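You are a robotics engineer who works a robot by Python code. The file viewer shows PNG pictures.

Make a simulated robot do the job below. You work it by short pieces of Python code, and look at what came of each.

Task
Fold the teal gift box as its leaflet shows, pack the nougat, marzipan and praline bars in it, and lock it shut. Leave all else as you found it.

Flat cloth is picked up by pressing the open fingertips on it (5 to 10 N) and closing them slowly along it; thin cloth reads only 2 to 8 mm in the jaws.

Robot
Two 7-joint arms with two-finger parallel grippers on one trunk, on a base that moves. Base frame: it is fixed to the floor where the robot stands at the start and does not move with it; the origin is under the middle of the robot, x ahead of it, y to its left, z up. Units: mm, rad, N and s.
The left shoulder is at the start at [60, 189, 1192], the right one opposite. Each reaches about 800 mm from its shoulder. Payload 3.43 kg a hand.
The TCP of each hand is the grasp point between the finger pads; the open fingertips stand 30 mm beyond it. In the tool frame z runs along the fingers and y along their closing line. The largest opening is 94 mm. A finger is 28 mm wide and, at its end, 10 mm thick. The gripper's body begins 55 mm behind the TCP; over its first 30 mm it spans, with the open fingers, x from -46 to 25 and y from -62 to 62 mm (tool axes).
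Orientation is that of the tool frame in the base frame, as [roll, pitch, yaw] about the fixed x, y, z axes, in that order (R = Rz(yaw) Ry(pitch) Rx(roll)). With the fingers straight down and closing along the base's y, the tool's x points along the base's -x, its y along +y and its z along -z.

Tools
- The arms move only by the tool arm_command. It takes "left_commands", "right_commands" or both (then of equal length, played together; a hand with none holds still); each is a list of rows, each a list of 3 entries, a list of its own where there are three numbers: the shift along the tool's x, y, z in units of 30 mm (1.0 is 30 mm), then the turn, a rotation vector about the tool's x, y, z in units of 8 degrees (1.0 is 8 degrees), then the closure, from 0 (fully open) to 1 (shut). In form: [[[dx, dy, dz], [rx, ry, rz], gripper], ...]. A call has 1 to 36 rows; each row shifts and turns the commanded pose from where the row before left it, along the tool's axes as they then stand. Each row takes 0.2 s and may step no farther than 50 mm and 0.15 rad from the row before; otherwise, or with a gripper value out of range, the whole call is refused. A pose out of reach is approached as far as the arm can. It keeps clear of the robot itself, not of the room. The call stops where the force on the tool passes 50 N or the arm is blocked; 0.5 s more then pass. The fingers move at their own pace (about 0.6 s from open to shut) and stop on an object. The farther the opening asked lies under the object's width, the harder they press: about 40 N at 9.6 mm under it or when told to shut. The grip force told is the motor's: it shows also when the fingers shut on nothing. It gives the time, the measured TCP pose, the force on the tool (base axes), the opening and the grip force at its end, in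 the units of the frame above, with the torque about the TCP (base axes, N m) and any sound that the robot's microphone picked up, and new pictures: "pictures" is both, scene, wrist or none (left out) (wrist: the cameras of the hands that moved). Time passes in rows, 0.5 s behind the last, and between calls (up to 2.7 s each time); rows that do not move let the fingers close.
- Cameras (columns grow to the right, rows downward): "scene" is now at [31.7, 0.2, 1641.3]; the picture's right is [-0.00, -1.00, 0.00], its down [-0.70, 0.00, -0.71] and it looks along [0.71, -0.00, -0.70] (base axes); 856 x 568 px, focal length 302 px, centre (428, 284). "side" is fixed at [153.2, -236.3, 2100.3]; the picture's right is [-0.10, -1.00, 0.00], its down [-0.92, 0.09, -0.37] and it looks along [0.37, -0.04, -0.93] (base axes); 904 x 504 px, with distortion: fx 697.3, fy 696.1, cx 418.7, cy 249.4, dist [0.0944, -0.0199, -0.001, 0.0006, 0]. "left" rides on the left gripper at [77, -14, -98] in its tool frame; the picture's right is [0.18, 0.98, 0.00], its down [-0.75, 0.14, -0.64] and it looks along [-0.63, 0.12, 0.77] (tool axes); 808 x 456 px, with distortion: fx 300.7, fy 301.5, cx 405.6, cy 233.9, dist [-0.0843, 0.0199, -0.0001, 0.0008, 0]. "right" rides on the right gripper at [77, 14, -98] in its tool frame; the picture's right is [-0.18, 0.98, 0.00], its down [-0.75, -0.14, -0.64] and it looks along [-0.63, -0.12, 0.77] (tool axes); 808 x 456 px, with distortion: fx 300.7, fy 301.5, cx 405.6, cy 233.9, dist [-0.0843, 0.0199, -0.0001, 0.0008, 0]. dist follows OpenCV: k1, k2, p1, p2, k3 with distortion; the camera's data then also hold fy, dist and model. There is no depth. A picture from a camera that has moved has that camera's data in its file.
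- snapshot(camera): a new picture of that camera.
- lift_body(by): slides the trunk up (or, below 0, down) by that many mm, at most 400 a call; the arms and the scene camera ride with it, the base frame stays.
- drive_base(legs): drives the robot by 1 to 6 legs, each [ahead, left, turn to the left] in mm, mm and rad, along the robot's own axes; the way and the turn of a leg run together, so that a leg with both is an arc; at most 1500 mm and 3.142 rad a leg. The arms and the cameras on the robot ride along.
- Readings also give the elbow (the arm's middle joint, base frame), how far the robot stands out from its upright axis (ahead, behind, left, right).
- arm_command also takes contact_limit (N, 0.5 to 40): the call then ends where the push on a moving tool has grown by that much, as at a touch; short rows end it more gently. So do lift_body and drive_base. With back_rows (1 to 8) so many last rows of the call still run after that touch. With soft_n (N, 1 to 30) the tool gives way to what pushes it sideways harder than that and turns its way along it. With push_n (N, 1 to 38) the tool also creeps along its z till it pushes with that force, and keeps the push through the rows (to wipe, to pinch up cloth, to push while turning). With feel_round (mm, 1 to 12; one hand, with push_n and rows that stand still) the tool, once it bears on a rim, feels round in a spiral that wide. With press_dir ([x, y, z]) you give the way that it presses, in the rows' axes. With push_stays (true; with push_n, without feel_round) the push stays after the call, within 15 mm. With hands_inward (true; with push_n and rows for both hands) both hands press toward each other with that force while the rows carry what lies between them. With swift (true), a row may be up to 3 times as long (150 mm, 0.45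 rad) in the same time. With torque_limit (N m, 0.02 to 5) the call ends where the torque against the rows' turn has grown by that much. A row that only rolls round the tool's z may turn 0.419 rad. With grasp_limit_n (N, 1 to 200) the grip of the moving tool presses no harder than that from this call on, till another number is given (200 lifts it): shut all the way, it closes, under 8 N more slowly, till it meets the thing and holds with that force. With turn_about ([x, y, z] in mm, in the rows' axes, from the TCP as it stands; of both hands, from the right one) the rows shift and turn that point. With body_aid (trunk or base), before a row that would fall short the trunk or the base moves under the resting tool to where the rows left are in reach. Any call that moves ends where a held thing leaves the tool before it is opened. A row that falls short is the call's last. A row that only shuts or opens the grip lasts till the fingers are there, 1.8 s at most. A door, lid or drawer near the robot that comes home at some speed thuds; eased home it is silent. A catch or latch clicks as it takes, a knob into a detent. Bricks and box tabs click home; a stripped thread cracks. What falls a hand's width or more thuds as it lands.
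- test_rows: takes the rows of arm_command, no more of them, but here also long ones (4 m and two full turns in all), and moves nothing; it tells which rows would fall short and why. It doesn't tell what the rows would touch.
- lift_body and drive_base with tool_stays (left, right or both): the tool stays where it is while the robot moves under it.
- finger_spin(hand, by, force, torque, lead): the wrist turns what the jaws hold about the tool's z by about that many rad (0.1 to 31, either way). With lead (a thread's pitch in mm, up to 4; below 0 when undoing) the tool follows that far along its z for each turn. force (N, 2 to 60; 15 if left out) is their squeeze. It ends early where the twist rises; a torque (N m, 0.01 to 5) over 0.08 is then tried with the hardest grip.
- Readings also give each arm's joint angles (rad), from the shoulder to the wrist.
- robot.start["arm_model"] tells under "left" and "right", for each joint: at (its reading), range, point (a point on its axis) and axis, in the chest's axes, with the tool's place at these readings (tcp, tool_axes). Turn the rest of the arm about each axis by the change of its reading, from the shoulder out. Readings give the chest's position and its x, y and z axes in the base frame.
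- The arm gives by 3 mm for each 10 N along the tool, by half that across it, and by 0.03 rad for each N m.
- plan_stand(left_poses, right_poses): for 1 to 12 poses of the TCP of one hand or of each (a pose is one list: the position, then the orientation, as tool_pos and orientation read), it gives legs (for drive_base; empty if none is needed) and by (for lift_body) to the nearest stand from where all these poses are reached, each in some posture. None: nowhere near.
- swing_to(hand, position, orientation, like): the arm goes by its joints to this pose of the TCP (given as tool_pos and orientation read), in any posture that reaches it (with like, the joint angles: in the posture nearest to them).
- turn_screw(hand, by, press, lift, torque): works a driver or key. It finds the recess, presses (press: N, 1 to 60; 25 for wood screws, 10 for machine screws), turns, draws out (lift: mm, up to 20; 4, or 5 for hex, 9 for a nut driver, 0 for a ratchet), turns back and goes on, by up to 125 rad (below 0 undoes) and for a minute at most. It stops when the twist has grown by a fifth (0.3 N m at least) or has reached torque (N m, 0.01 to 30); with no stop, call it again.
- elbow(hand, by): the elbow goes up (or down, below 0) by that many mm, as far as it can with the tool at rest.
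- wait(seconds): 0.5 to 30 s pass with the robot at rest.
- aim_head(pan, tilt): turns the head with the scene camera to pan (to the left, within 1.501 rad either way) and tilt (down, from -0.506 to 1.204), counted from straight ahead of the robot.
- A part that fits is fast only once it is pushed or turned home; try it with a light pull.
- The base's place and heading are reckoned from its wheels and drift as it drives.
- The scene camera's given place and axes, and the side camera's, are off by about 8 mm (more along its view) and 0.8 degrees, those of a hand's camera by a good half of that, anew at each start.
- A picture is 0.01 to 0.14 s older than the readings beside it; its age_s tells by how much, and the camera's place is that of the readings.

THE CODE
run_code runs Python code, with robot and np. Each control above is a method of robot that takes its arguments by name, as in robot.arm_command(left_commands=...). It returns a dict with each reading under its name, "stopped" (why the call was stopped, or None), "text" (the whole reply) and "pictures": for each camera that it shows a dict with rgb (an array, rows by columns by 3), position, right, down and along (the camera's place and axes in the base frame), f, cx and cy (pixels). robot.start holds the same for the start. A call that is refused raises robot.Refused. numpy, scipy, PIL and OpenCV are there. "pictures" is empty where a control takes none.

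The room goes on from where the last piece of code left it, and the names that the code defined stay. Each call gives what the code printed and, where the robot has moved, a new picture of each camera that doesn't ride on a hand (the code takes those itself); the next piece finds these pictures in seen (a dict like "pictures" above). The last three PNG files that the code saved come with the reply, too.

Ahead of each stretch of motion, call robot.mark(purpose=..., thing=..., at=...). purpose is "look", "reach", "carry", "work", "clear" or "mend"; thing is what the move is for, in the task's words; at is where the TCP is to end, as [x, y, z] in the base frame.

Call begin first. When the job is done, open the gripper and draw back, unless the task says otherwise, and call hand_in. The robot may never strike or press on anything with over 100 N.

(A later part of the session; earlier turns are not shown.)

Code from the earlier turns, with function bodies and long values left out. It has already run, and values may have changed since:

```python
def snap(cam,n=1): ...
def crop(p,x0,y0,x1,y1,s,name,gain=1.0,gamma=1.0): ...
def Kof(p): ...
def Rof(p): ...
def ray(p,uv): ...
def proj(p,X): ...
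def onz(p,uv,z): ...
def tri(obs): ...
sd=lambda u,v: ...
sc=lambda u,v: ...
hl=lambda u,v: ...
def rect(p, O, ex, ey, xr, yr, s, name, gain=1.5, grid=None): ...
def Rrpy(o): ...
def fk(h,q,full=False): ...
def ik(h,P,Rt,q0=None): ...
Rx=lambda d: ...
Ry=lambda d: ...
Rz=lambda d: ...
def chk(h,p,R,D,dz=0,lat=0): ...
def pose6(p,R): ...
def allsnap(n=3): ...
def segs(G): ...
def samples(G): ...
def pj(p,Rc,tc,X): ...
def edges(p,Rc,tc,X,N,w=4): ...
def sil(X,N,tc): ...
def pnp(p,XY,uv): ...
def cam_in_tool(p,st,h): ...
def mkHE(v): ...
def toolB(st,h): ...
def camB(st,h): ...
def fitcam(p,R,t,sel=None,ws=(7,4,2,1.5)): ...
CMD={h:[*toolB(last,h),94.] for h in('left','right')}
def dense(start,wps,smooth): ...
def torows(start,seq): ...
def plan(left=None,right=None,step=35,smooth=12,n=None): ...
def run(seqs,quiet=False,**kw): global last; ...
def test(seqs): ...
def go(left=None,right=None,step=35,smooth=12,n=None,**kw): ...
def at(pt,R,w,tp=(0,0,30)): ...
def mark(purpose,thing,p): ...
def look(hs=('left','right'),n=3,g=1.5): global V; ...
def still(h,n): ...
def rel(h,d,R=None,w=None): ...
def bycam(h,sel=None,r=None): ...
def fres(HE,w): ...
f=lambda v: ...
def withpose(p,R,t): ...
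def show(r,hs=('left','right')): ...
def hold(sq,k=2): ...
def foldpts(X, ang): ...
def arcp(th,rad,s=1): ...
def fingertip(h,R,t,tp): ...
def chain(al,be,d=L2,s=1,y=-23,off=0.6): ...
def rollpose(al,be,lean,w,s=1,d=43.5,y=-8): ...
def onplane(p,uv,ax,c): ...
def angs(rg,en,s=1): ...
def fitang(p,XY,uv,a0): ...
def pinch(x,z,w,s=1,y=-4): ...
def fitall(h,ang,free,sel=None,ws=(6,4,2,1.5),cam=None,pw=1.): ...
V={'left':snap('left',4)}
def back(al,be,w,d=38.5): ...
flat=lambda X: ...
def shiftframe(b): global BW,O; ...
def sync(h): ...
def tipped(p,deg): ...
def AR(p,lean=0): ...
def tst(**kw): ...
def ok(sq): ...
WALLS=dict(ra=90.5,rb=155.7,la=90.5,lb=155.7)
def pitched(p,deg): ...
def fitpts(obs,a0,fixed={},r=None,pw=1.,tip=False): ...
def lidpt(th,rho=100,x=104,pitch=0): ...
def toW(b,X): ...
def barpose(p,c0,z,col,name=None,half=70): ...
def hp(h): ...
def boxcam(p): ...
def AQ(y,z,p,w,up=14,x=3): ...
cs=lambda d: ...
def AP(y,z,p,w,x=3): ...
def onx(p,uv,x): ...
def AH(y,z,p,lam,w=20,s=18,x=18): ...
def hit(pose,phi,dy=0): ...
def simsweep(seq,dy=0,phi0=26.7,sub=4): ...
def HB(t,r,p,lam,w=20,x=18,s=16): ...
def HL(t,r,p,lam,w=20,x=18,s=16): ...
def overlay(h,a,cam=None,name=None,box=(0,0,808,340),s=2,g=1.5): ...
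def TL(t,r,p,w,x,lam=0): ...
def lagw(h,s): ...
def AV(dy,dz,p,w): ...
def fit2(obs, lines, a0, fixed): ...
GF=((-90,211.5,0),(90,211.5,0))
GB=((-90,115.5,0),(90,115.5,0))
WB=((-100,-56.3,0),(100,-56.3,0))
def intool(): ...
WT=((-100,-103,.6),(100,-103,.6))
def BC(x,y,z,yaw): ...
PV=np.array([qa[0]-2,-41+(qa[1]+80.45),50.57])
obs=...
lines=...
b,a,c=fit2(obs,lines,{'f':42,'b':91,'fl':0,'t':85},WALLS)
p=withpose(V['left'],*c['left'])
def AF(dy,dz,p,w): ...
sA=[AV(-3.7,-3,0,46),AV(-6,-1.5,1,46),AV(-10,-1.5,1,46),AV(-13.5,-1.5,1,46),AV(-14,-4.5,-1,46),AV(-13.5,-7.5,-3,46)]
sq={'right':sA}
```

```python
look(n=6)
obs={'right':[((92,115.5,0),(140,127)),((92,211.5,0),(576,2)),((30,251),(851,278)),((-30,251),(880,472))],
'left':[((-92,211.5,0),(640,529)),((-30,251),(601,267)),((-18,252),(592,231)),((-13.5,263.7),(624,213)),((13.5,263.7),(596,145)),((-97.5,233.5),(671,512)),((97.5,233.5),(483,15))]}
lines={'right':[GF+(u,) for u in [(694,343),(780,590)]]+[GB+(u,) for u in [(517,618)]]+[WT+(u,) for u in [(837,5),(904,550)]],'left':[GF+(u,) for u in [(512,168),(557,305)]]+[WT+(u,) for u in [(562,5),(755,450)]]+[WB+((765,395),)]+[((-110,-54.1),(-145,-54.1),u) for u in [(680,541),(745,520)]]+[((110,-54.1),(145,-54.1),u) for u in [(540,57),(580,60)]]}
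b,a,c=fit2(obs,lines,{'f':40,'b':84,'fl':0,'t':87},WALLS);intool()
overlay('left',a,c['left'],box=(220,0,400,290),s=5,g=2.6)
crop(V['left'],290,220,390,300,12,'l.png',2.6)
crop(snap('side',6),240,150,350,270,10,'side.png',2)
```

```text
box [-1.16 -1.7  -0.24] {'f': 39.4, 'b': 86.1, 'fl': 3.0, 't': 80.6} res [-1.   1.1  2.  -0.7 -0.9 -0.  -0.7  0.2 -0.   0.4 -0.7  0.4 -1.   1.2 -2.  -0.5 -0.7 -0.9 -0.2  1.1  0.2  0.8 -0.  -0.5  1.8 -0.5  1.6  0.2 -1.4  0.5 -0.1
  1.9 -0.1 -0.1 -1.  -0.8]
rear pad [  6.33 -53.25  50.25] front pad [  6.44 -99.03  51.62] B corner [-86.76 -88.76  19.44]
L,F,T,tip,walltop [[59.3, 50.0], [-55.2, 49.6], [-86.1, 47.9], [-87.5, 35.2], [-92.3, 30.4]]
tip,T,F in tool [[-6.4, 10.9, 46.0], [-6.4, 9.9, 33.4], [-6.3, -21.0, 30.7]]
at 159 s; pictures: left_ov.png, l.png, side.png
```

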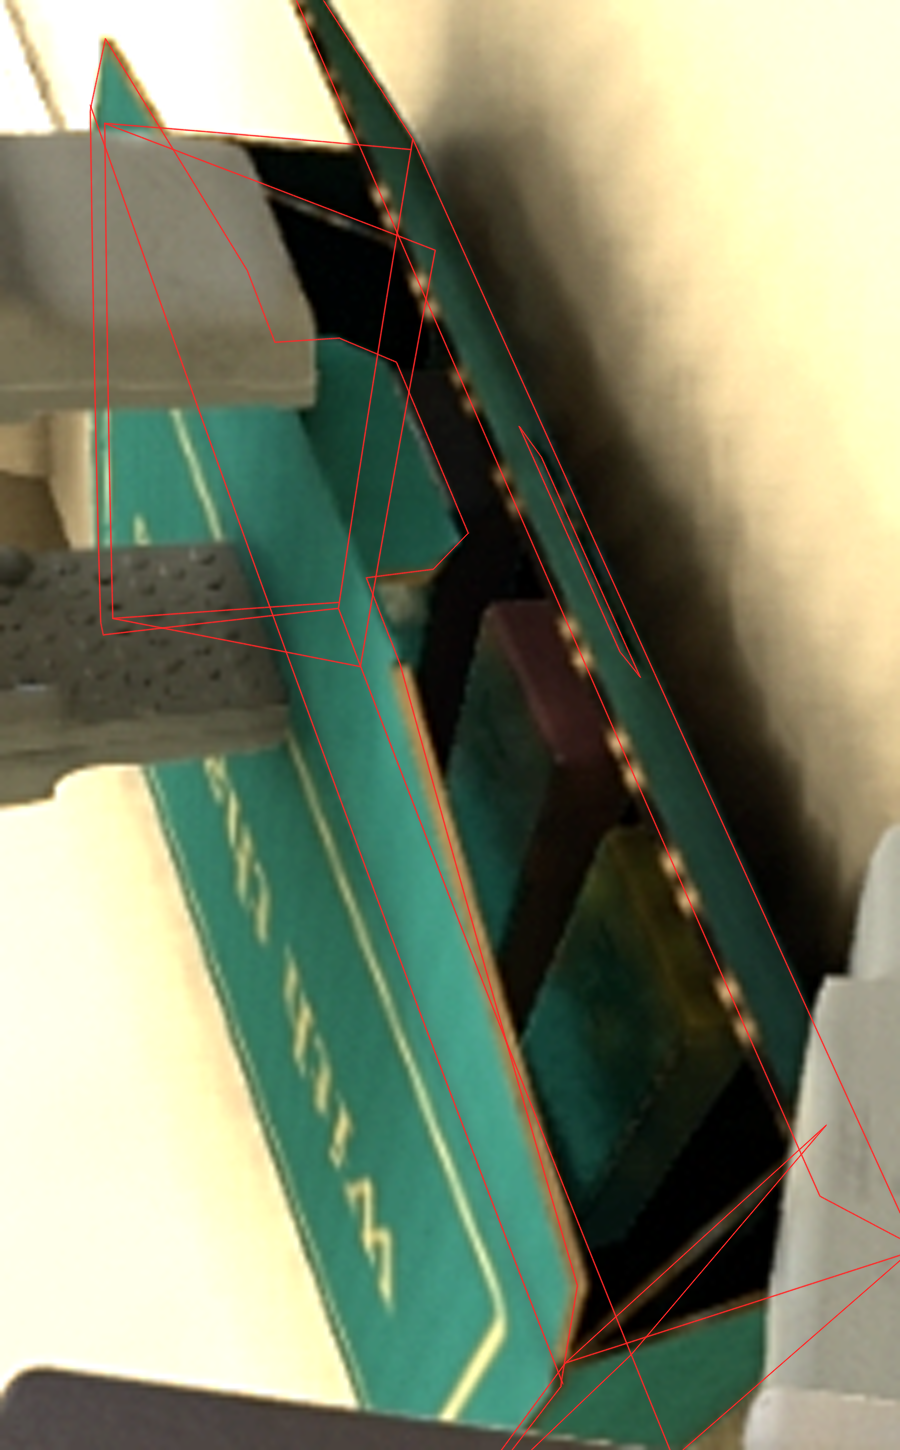

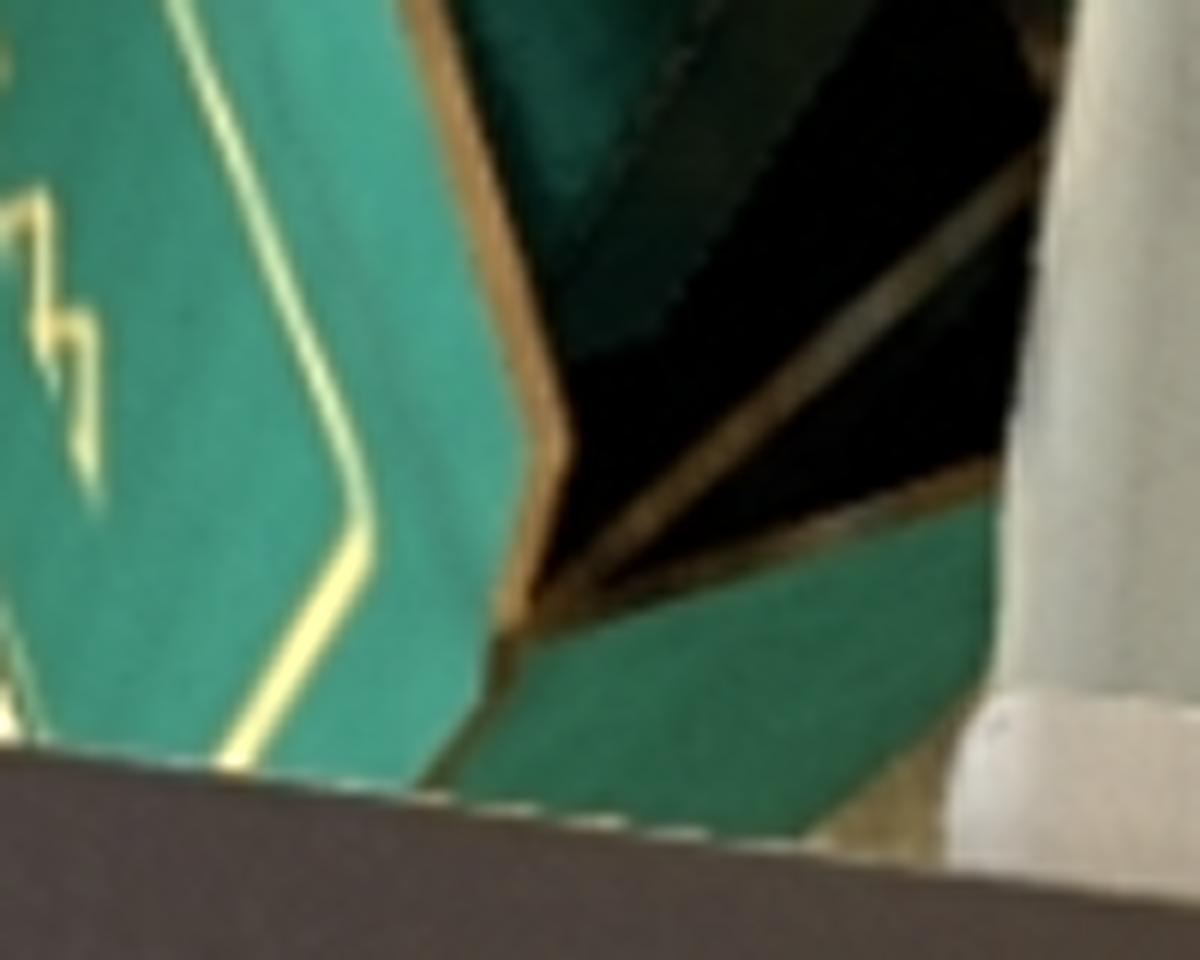

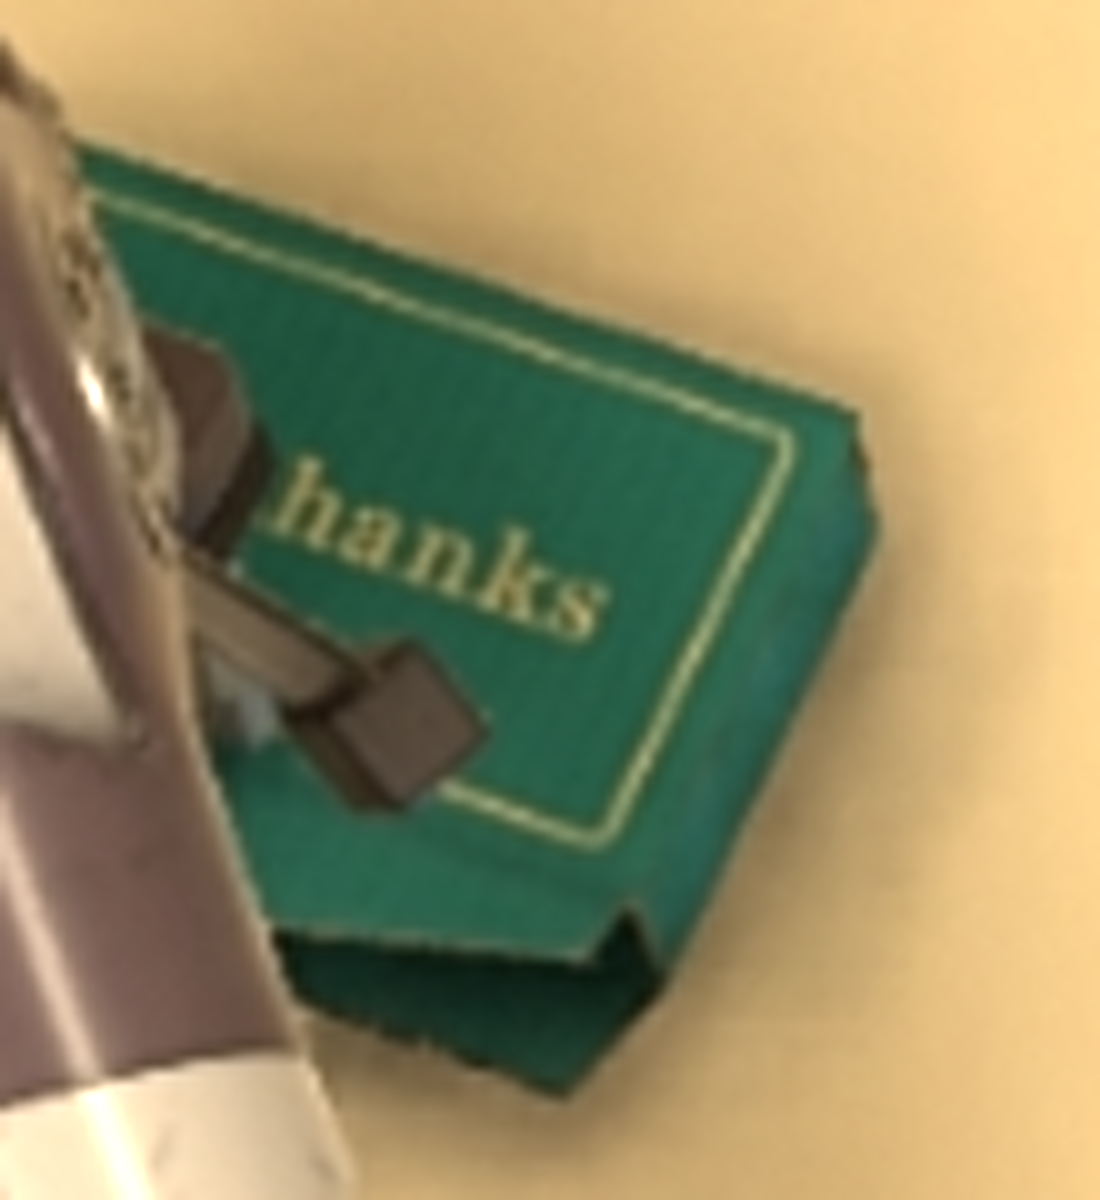

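```python
shiftframe(b)
qa=CMD['right'][0]+CMD['right'][1]@[0,-23,30];qb=CMD['left'][0]+CMD['left'][1]@[-14,-10,30]
eA=qa[1]+53.25;eB=qb-np.array([-87.3,-89,19.2]);print(eA,eB)
XA=qa[0]
def RR(y,dz,p,w): return AP(y+eA,50.57+dz,p,w,XA)
def FF(y,dz,p,w): return at([XA,y+eA,50.57+dz],AR(p),w,(0,w/2,30))
sA=lagw('right',[RR(-53.2,-5.5,-4,37),RR(-53.2,-4,-4,27),RR(-53.2,-3,-3,18),FF(-71.5,0.5,4,18),FF(-73,2,10,25),FF(-75,2,10,33),FF(-77,2,9,41),FF(-78.5,2,6,48),FF(-78.5,1.5,1,48),RR(-30.5,-4,-3,48),RR(-30.5,-7,-4,48),RR(-30.5,-9,-4,48)])[:-1]
sq={'right':sA}
mark('mend','lid of the teal gift box',sA[-1][0])
if ok(sq): run(sq)
look()
```

```text
0.5871377887716989 [-3.62 -0.15  4.14]
left pos [-108.14 -116.67   28.9 ] err [ 3.32 -1.2  -3.46] rot [ 12.98 -54.22  25.04] F [ 0.34 -1.17 -0.9 ] M [-0.01 -0.02 -0.04] w 0.1 18.3
right pos [  7.13 -51.61  81.1 ] err [1.45 0.15 7.93] rot [-2.05  2.5  89.86] F [ 1.19 -1.54 17.5 ] M [ 0.39 -0.07 -0.04] w 48.0 0.0
t 161.1 stopped None {'stops so far': '1, the hardest at 52 N'} []
at 161 s; pictures: scene, side, left.png, right.png
```

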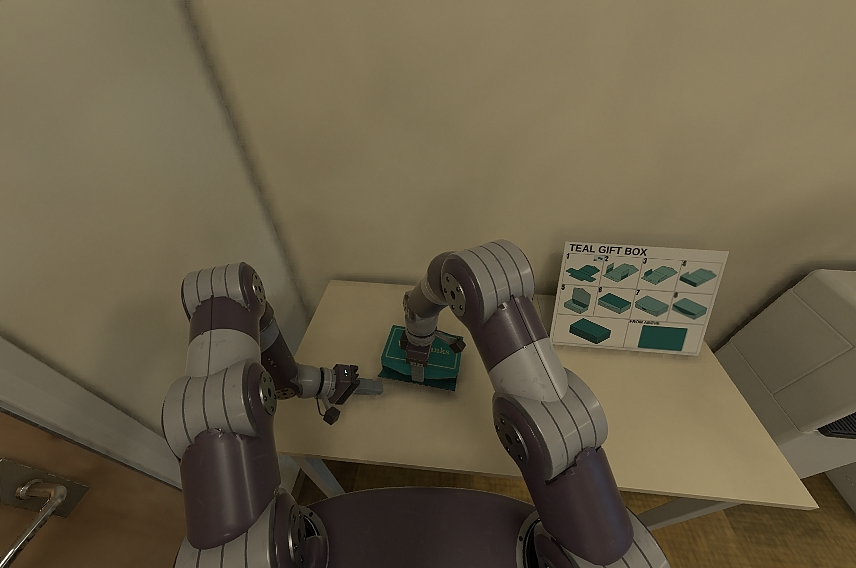

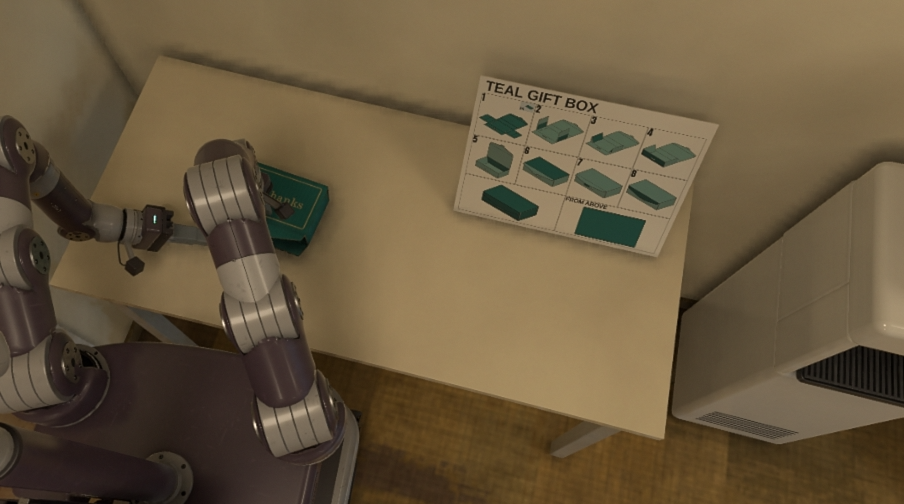

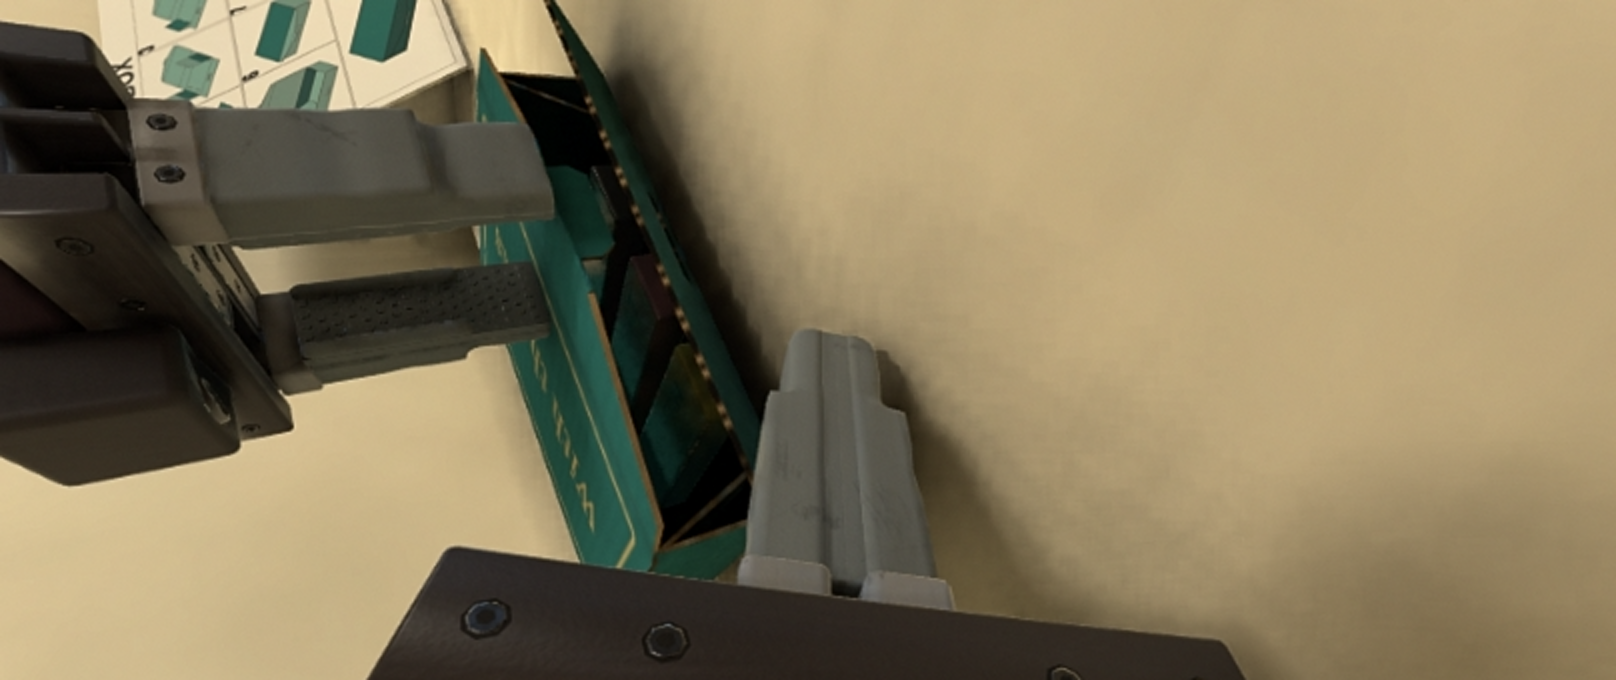

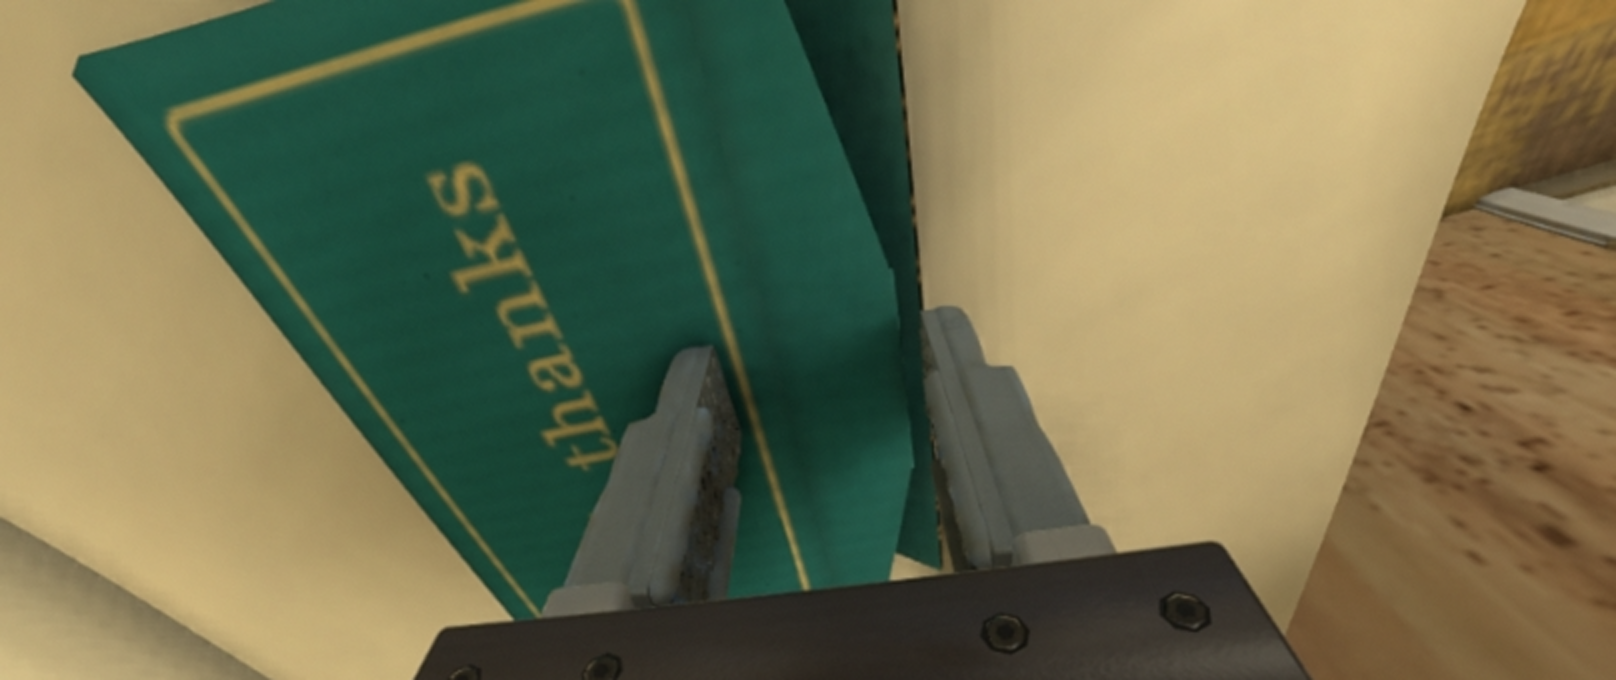

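```python
obs={'right':[((92,115.5,0),(171,117)),((30,251),(889,267)),((-30,251),(910,467))],
'left':[((-92,211.5,0),(633,540)),((-30,251),(592,294)),((-18,252),(584,260)),((-13.5,263.7),(616,245)),((13.5,263.7),(587,177)),((-97.5,233.5),(661,528)),((97.5,233.5),(482,48))]}
lines={'right':[GF+(u,) for u in [(629,3),(730,343),(807,586)]]+[GB+(u,) for u in [(536,616)]]+[WT+(u,) for u in [(894,5),(940,560)]],'left':[GF+(u,) for u in [(521,228),(552,320)]]+[WT+(u,) for u in [(548,5),(748,475)]]+[WB+((757,412),)]+[((-110,-54.1),(-145,-54.1),u) for u in [(672,547),(745,521)]]+[((110,-54.1),(145,-54.1),u) for u in [(503,74),(574,79)]]}
b,a,c=fit2(obs,lines,{'f':40,'b':83,'fl':0,'t':87},WALLS);intool()
overlay('left',a,c['left'],box=(220,0,400,290),s=5,g=2.6)
```

```text
box [0.9  9.38 0.03] {'f': 38.8, 'b': 82.4, 'fl': 1.9, 't': 84.9} res [-1.   1.  -0.7  0.7 -0.3 -0.7 -1.3 -1.2  0.7 -1.  -0.2 -0.   1.  -2.3 -0.2 -0.2 -0.8  0.1  0.2 -0.4  1.2  0.5 -1.   0.1 -0.5  1.2 -0.6 -1.3  0.5 -0.2  2.1
  0.3  1.3 -0.6 -0.8]
rear pad [  5.95 -39.84  50.1 ] front pad [  5.97 -87.79  52.39] B corner [-87.63 -98.47  19.38]
L,F,T,tip,walltop [[62.5, 49.7], [-52.0, 49.3], [-83.0, 48.1], [-83.6, 35.5], [-92.6, 30.1]]
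tip,T,F in tool [[-5.9, 19.0, 46.7], [-6.0, 19.0, 34.0], [-6.0, -11.9, 31.4]]
at 161 s; pictures: left_ov.png
```

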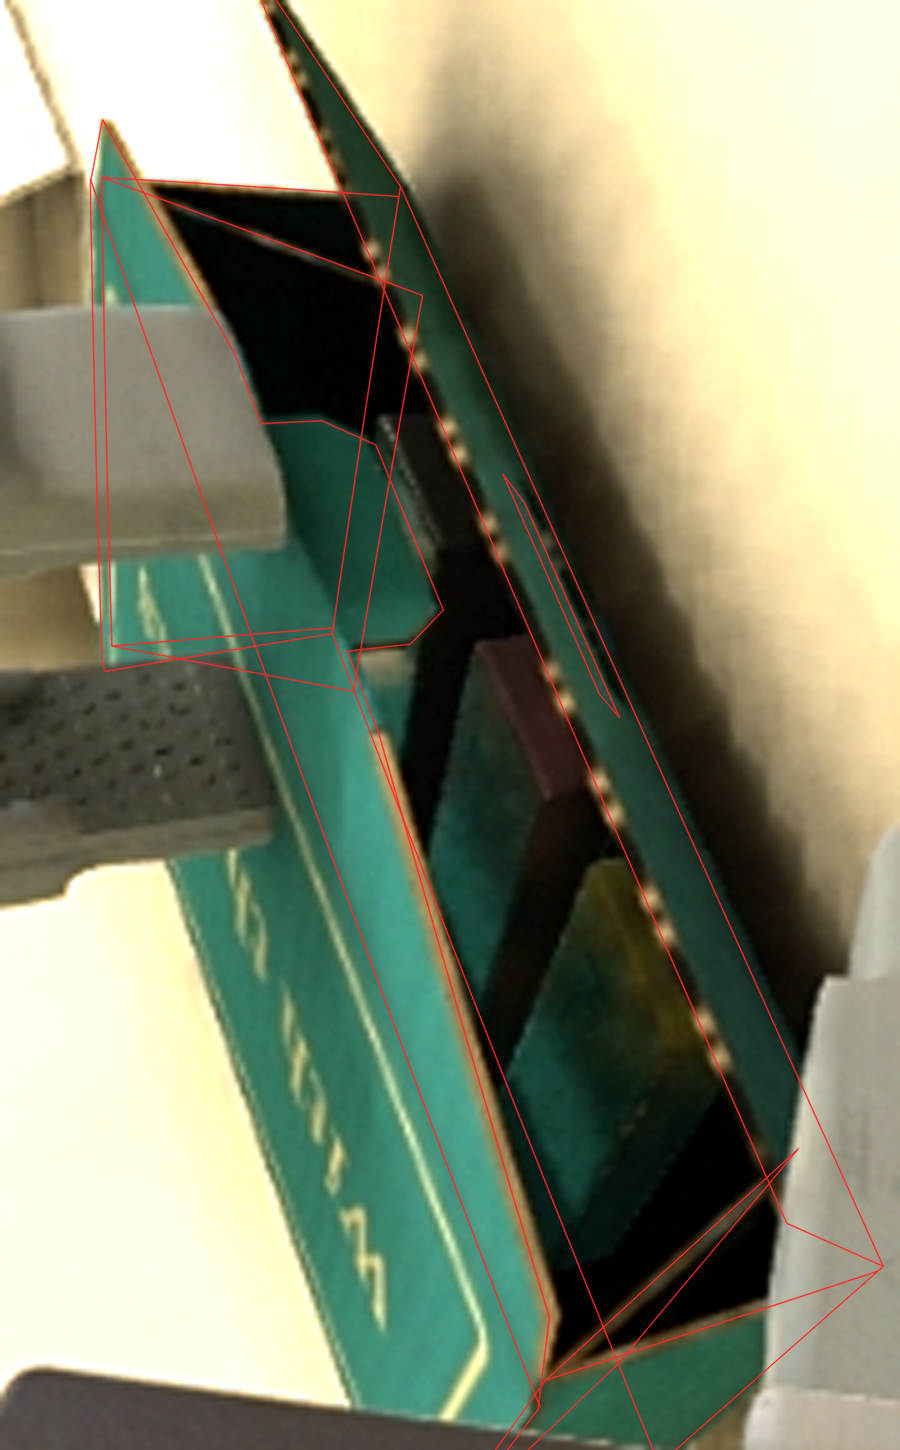

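```python
shiftframe(b)
qa=CMD['right'][0]+CMD['right'][1]@[0,-24,30];qb=CMD['left'][0]+CMD['left'][1]@[-14,-10,30]
eA=qa[1]+39.84;XA=qa[0];eB=qb-np.array([-87.6,-98.5,19.4]);print(eA,eB)
sA=[RR(-39.8,-9,0,48),RR(-40,-9,5,48),RR(-41.5,-8.5,8,48),RR(-43.5,-8.5,8,48),RR(-45.5,-8.5,8,48),RR(-47,-8.5,8,48),RR(-47.5,-8.5,8,48),RR(-47.5,-8.5,8,48),RR(-47,-8.5,8,48)]
sB=[BC(-88,-95,19.5,27),BC(-88.5,-88,20,27),BC(-89,-82,20.5,27.5),BC(-89.5,-77,22,28),BC(-90,-72.5,24,28),BC(-91,-68,26,28.5),BC(-91.5,-64.5,27.5,29),BC(-92,-62,28.2,29),BC(-92,-61,28.5,29)]
sq={'right':sA,'left':sB}
mark('work','front wall of the teal gift box',sB[-1][0])
if ok(sq): run(sq)
look()
```

```text
0.5438908639184845 [-4.27  0.01  3.94]
left pos [-113.89  -88.77   40.2 ] err [ 2.09 -0.84 -1.26] rot [ 13.45 -53.86  26.22] F [ 0.08 -0.4  -0.6 ] M [-0.03 -0.03 -0.04] w 0.1 18.2
right pos [  3.68 -72.55  76.6 ] err [-1.09  1.85  8.16] rot [ 7.62 -7.18 89.66] F [ 0.35  2.95 11.6 ] M [ 0.47 -0.05 -0.01] w 49.3 2.7
t 163.4 stopped None {'stops so far': '1, the hardest at 52 N'} []
at 163 s; pictures: scene, side, left.png, right.png
```

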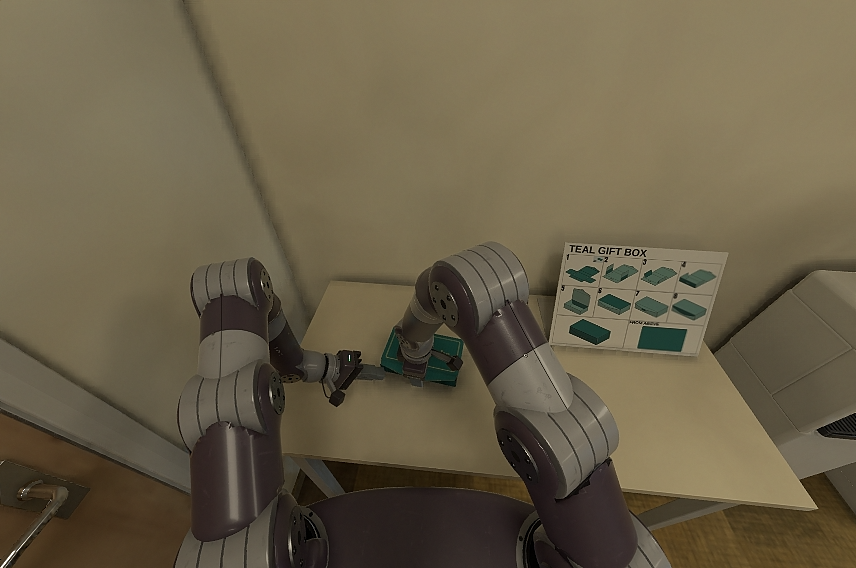

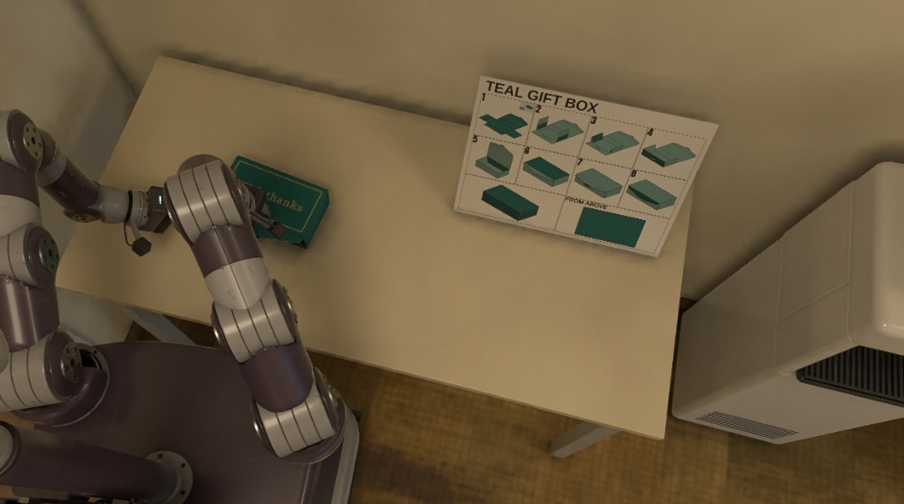

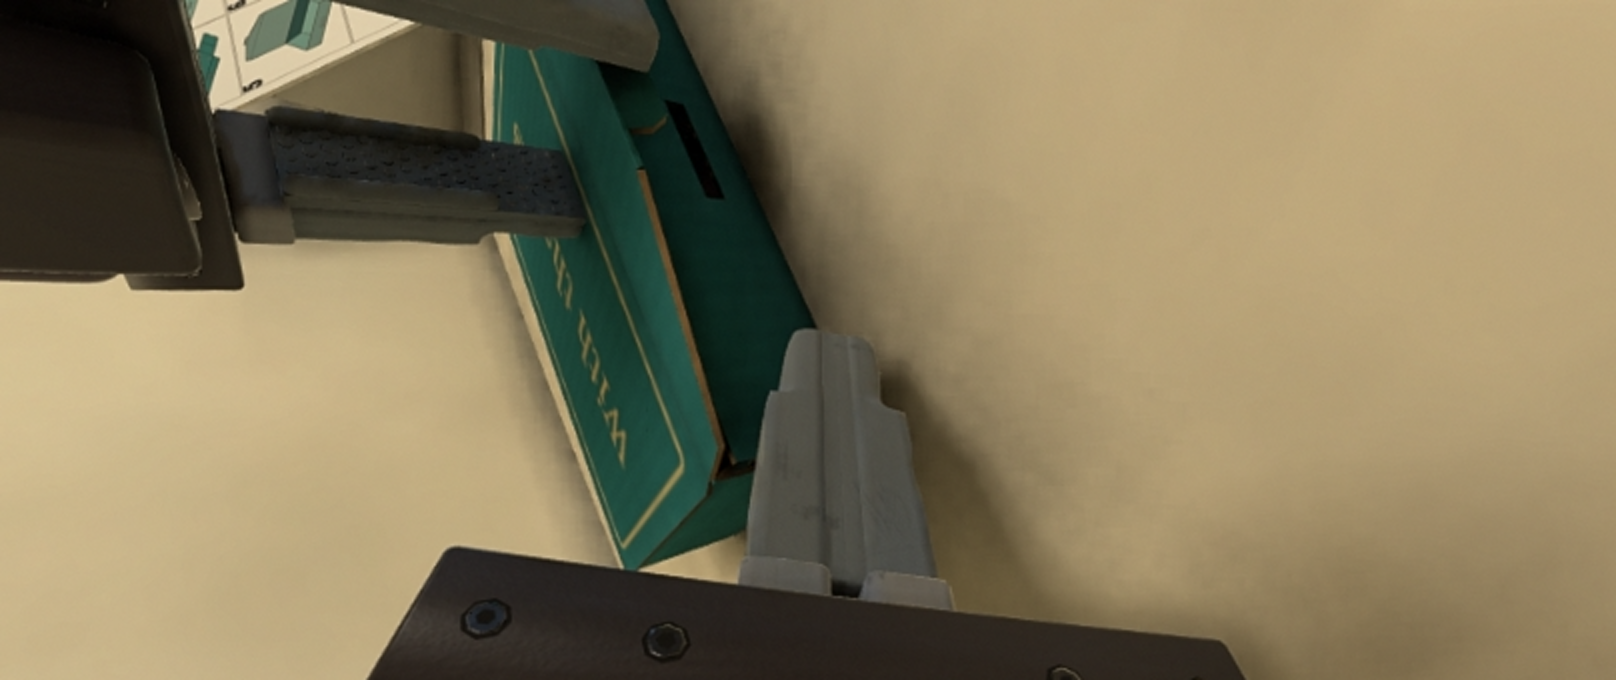

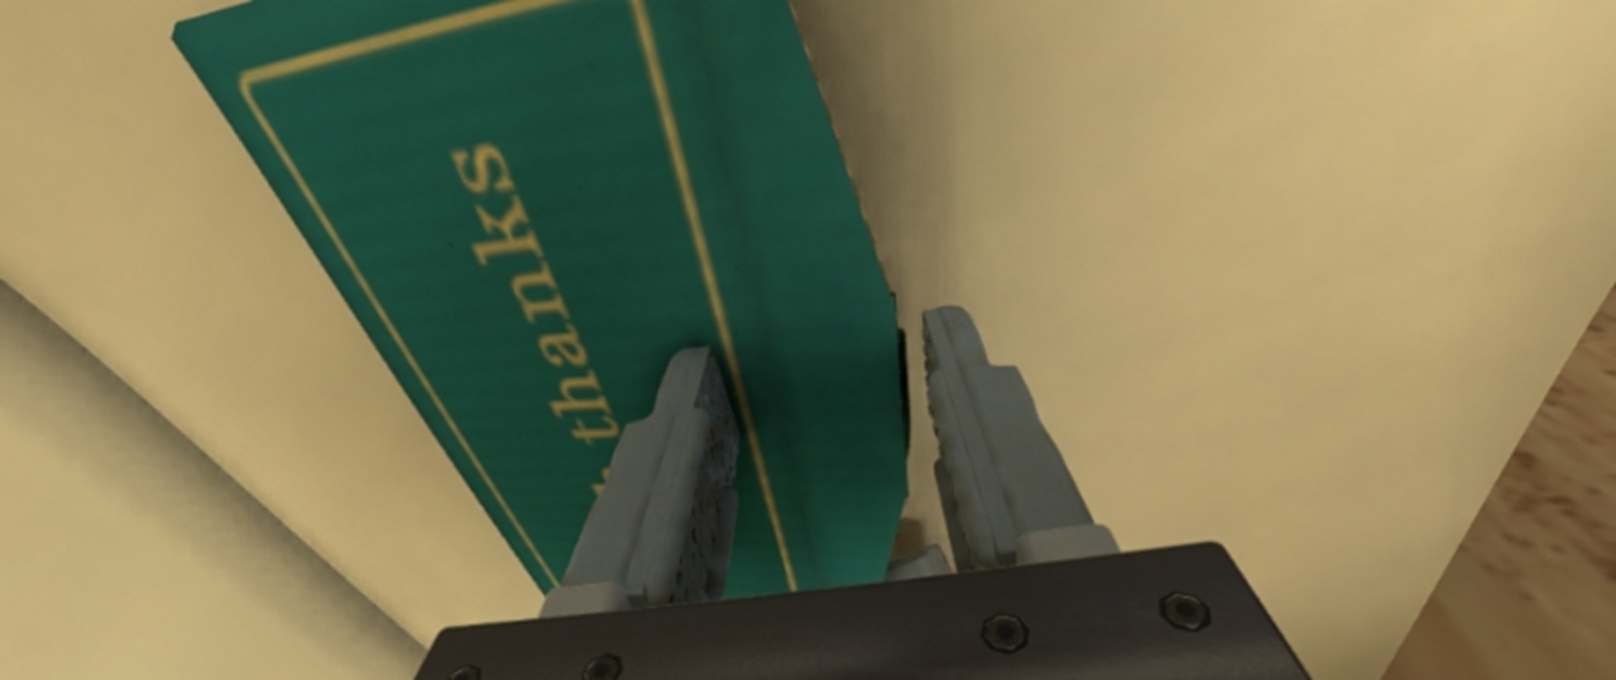

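```python
look(n=6)
obs={'right':[((92,115.5,0),(244,81)),((30,251),(891,293)),((-30,251),(906,499))],
'left':[((-92,211.5,0),(682,470)),((-92,115.5,0),(625,546)),((-30,251),(641,171)),((-18,252),(630,132)),((-13.5,263.7),(667,118)),((-97.5,233.5),(721,445)),((-19.5,-70.1,0),(725,198)),((-19.5,-77.1,0),(705,198)),((19.5,-70.1,0),(682,103)),((19.5,-77.1,0),(665,101)),((-102,-103),(735,461))]}
lines={'right':[GF+(u,) for u in [(637,3),(724,343),(795,588)]]+[GB+(u,) for u in [(557,585)]],'left':[GF+(u,) for u in [(530,52),(590,215)]]+[WB+(u,) for u in [(669,2),(817,326)]]+[((-110,-54.1),(-145,-54.1),u) for u in [(720,479),(752,472)]]}
b,a,c=fit2(obs,lines,{'f':80,'b':87,'fl':0,'t':87},WALLS);intool()
overlay('left',a,c['left'],box=(220,0,420,290),s=5,g=2.6)
crop(V['left'],290,20,380,110,14,'l.png',3)
```

```text
box [ 0.48 -3.94 -1.83] {'f': 78.6, 'b': 81.7, 'fl': -1.4, 't': 87.8} res [-1.   0.9 -0.7  0.7 -0.6 -1.2 -0.8 -2.   0.4 -0.2  1.8 -3.8 -1.   0.6 -0.  -0.4 -0.3  0.1  0.6  0.1 -0.8  2.5 -0.   1.2  0.6 -0.3  0.1  0.6 -0.8 -0.9  1.
  1.2 -0.6 -0.7  1.3  1.1 -0.4 -1.3]
rear pad [  5.54 -39.57  49.24] front pad [  7.16 -88.13  40.91] B corner [-92.6  -60.27  29.06]
L,F,T,tip,walltop [[63.1, 49.6], [-51.4, 49.2], [-82.4, 49.8], [-83.1, 37.1], [-65.3, 46.7]]
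tip,T,F in tool [[-7.0, 20.1, 34.6], [-6.9, 17.2, 22.2], [-5.9, -13.2, 28.1]]
at 163 s; pictures: right.png, left_ov.png, l.png
```

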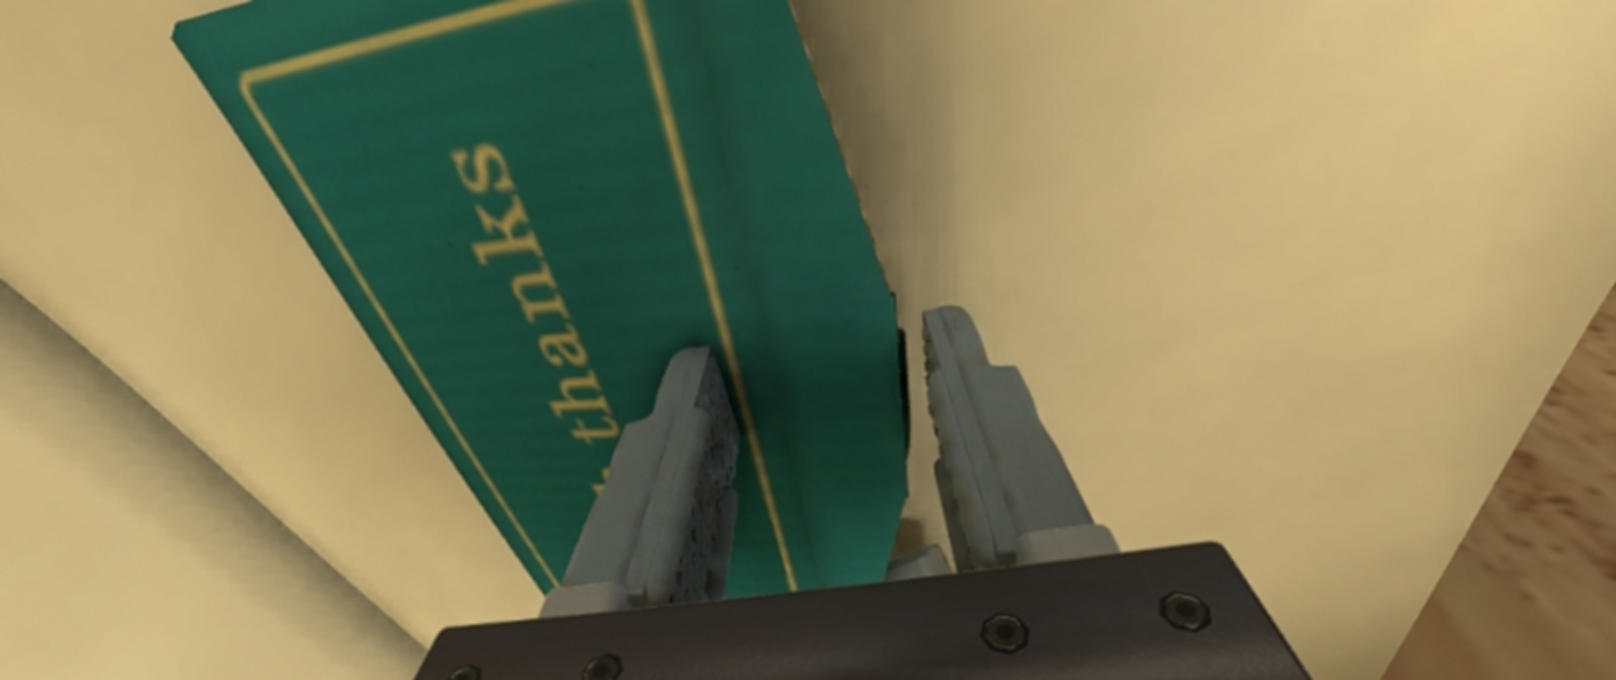

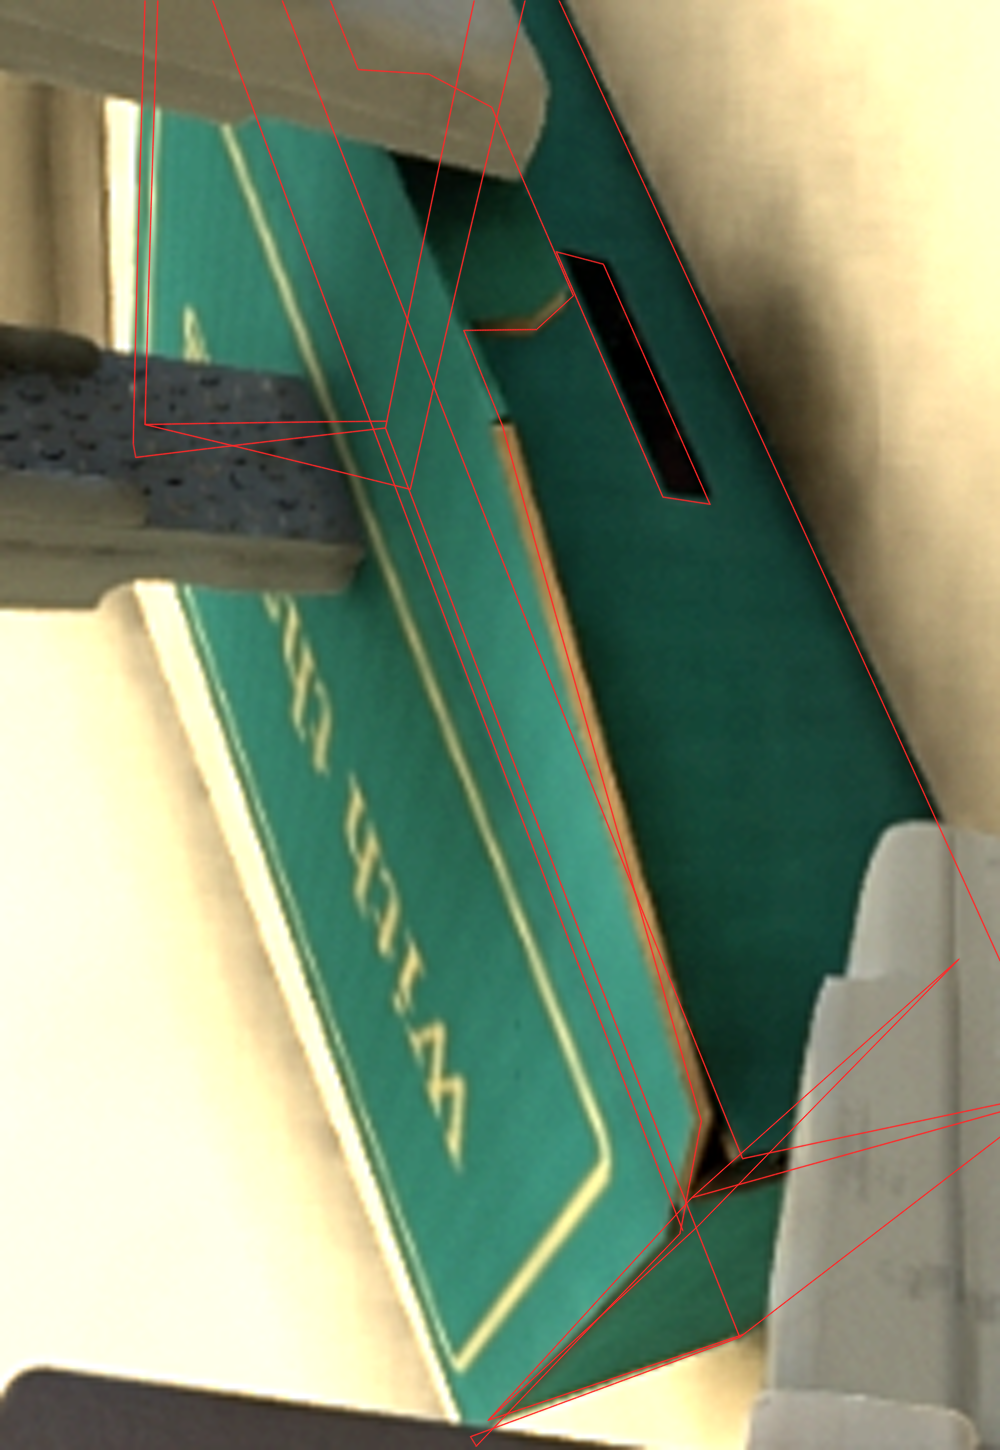

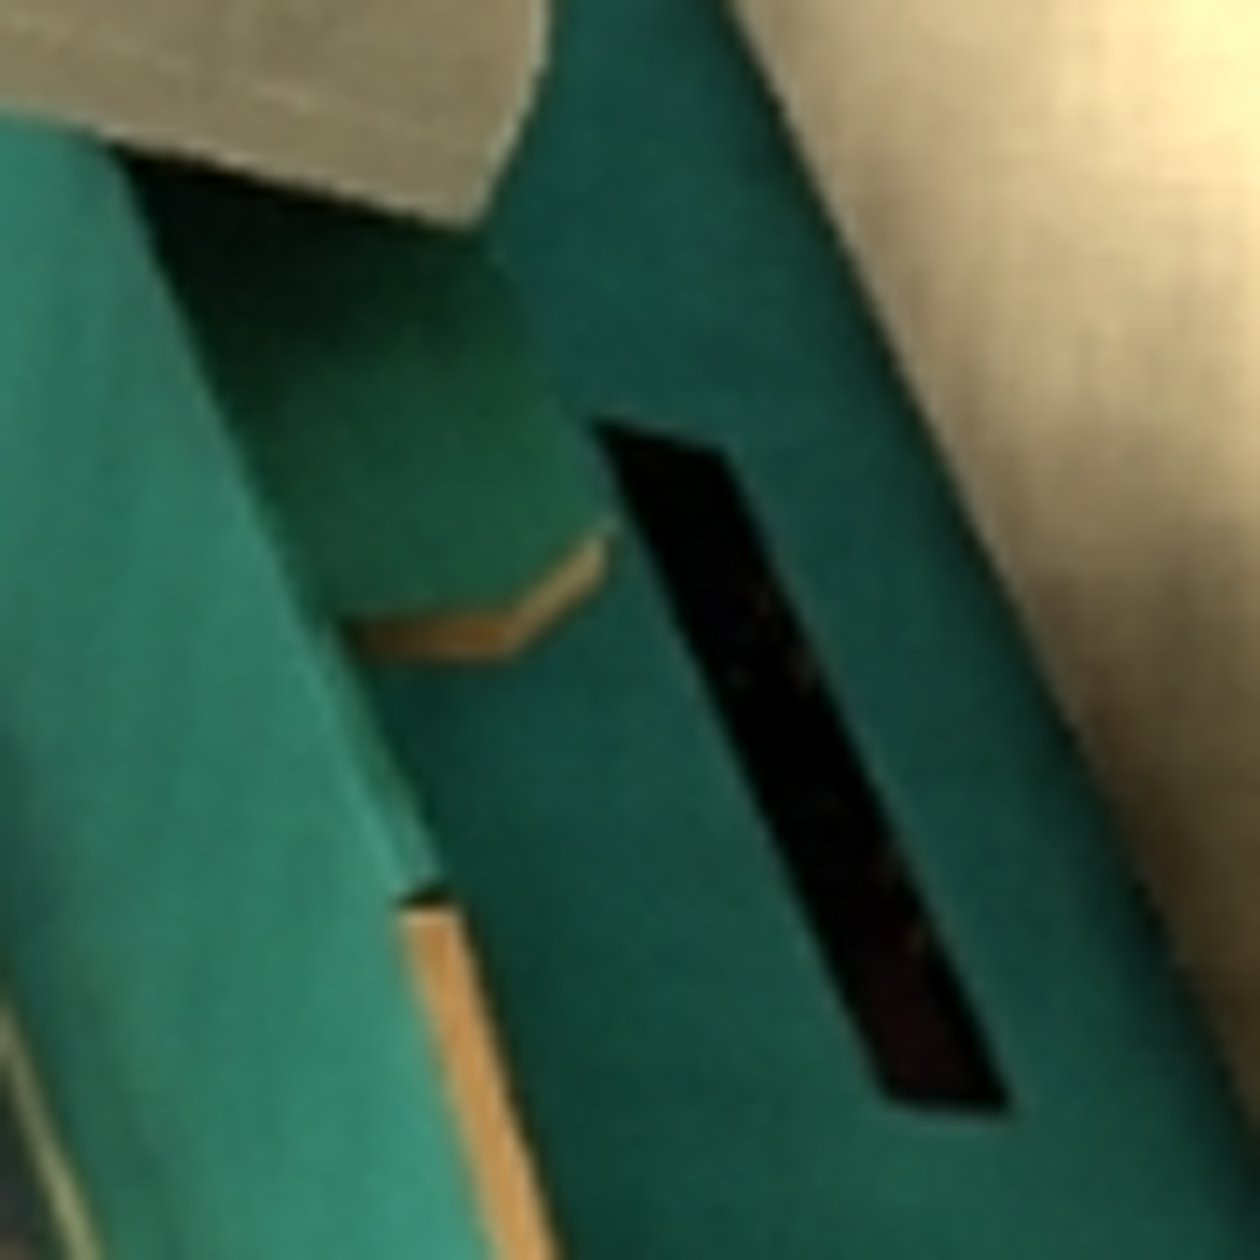

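```python
shiftframe(b)
qa=CMD['right'][0]+CMD['right'][1]@[0,-24,30];qb=CMD['left'][0]+CMD['left'][1]@[-14,-10,30]
eA=qa[1]+39.57+1;XA=qa[0];eB=qb-np.array([-92.6,-60.3,29]);print(eA,eB)
sA=[RR(-39.6,-9.5,2,48),RR(-39.6,-10,-4,48),RR(-39.6,-10,-5,43.7),RR(-39.6,-10,-5,39.3),RR(-39.6,-10,-5,35),RR(-39.6,-10,-4,35)]
sB=plan(left=[BC(-92.6,-56,29,30.8)],n=6)['left']
sq={'right':sA,'left':sB}
mark('work','front wall of the teal gift box',sB[-1][0])
if ok(sq): run(sq)
look()
```

```text
-1.7866391922290532 [-2.27  0.19  3.44]
left pos [-111.78  -83.56   37.5 ] err [ 1.95 -0.21 -3.96] rot [ 14.53 -53.83  27.94] F [-0.59 -1.67  1.2 ] M [ 0.05  0.01 -0.05] w 0.1 18.2
right pos [  6.11 -56.92  80.5 ] err [ 0.47 -0.16  8.78] rot [-2.23  2.68 89.83] F [ 0.65 -1.46 20.  ] M [ 0.38 -0.06 -0.01] w 34.5 0.0
t 164.9 stopped None {'stops so far': '1, the hardest at 52 N'} []
at 165 s; pictures: scene, side, left.png, right.png
```

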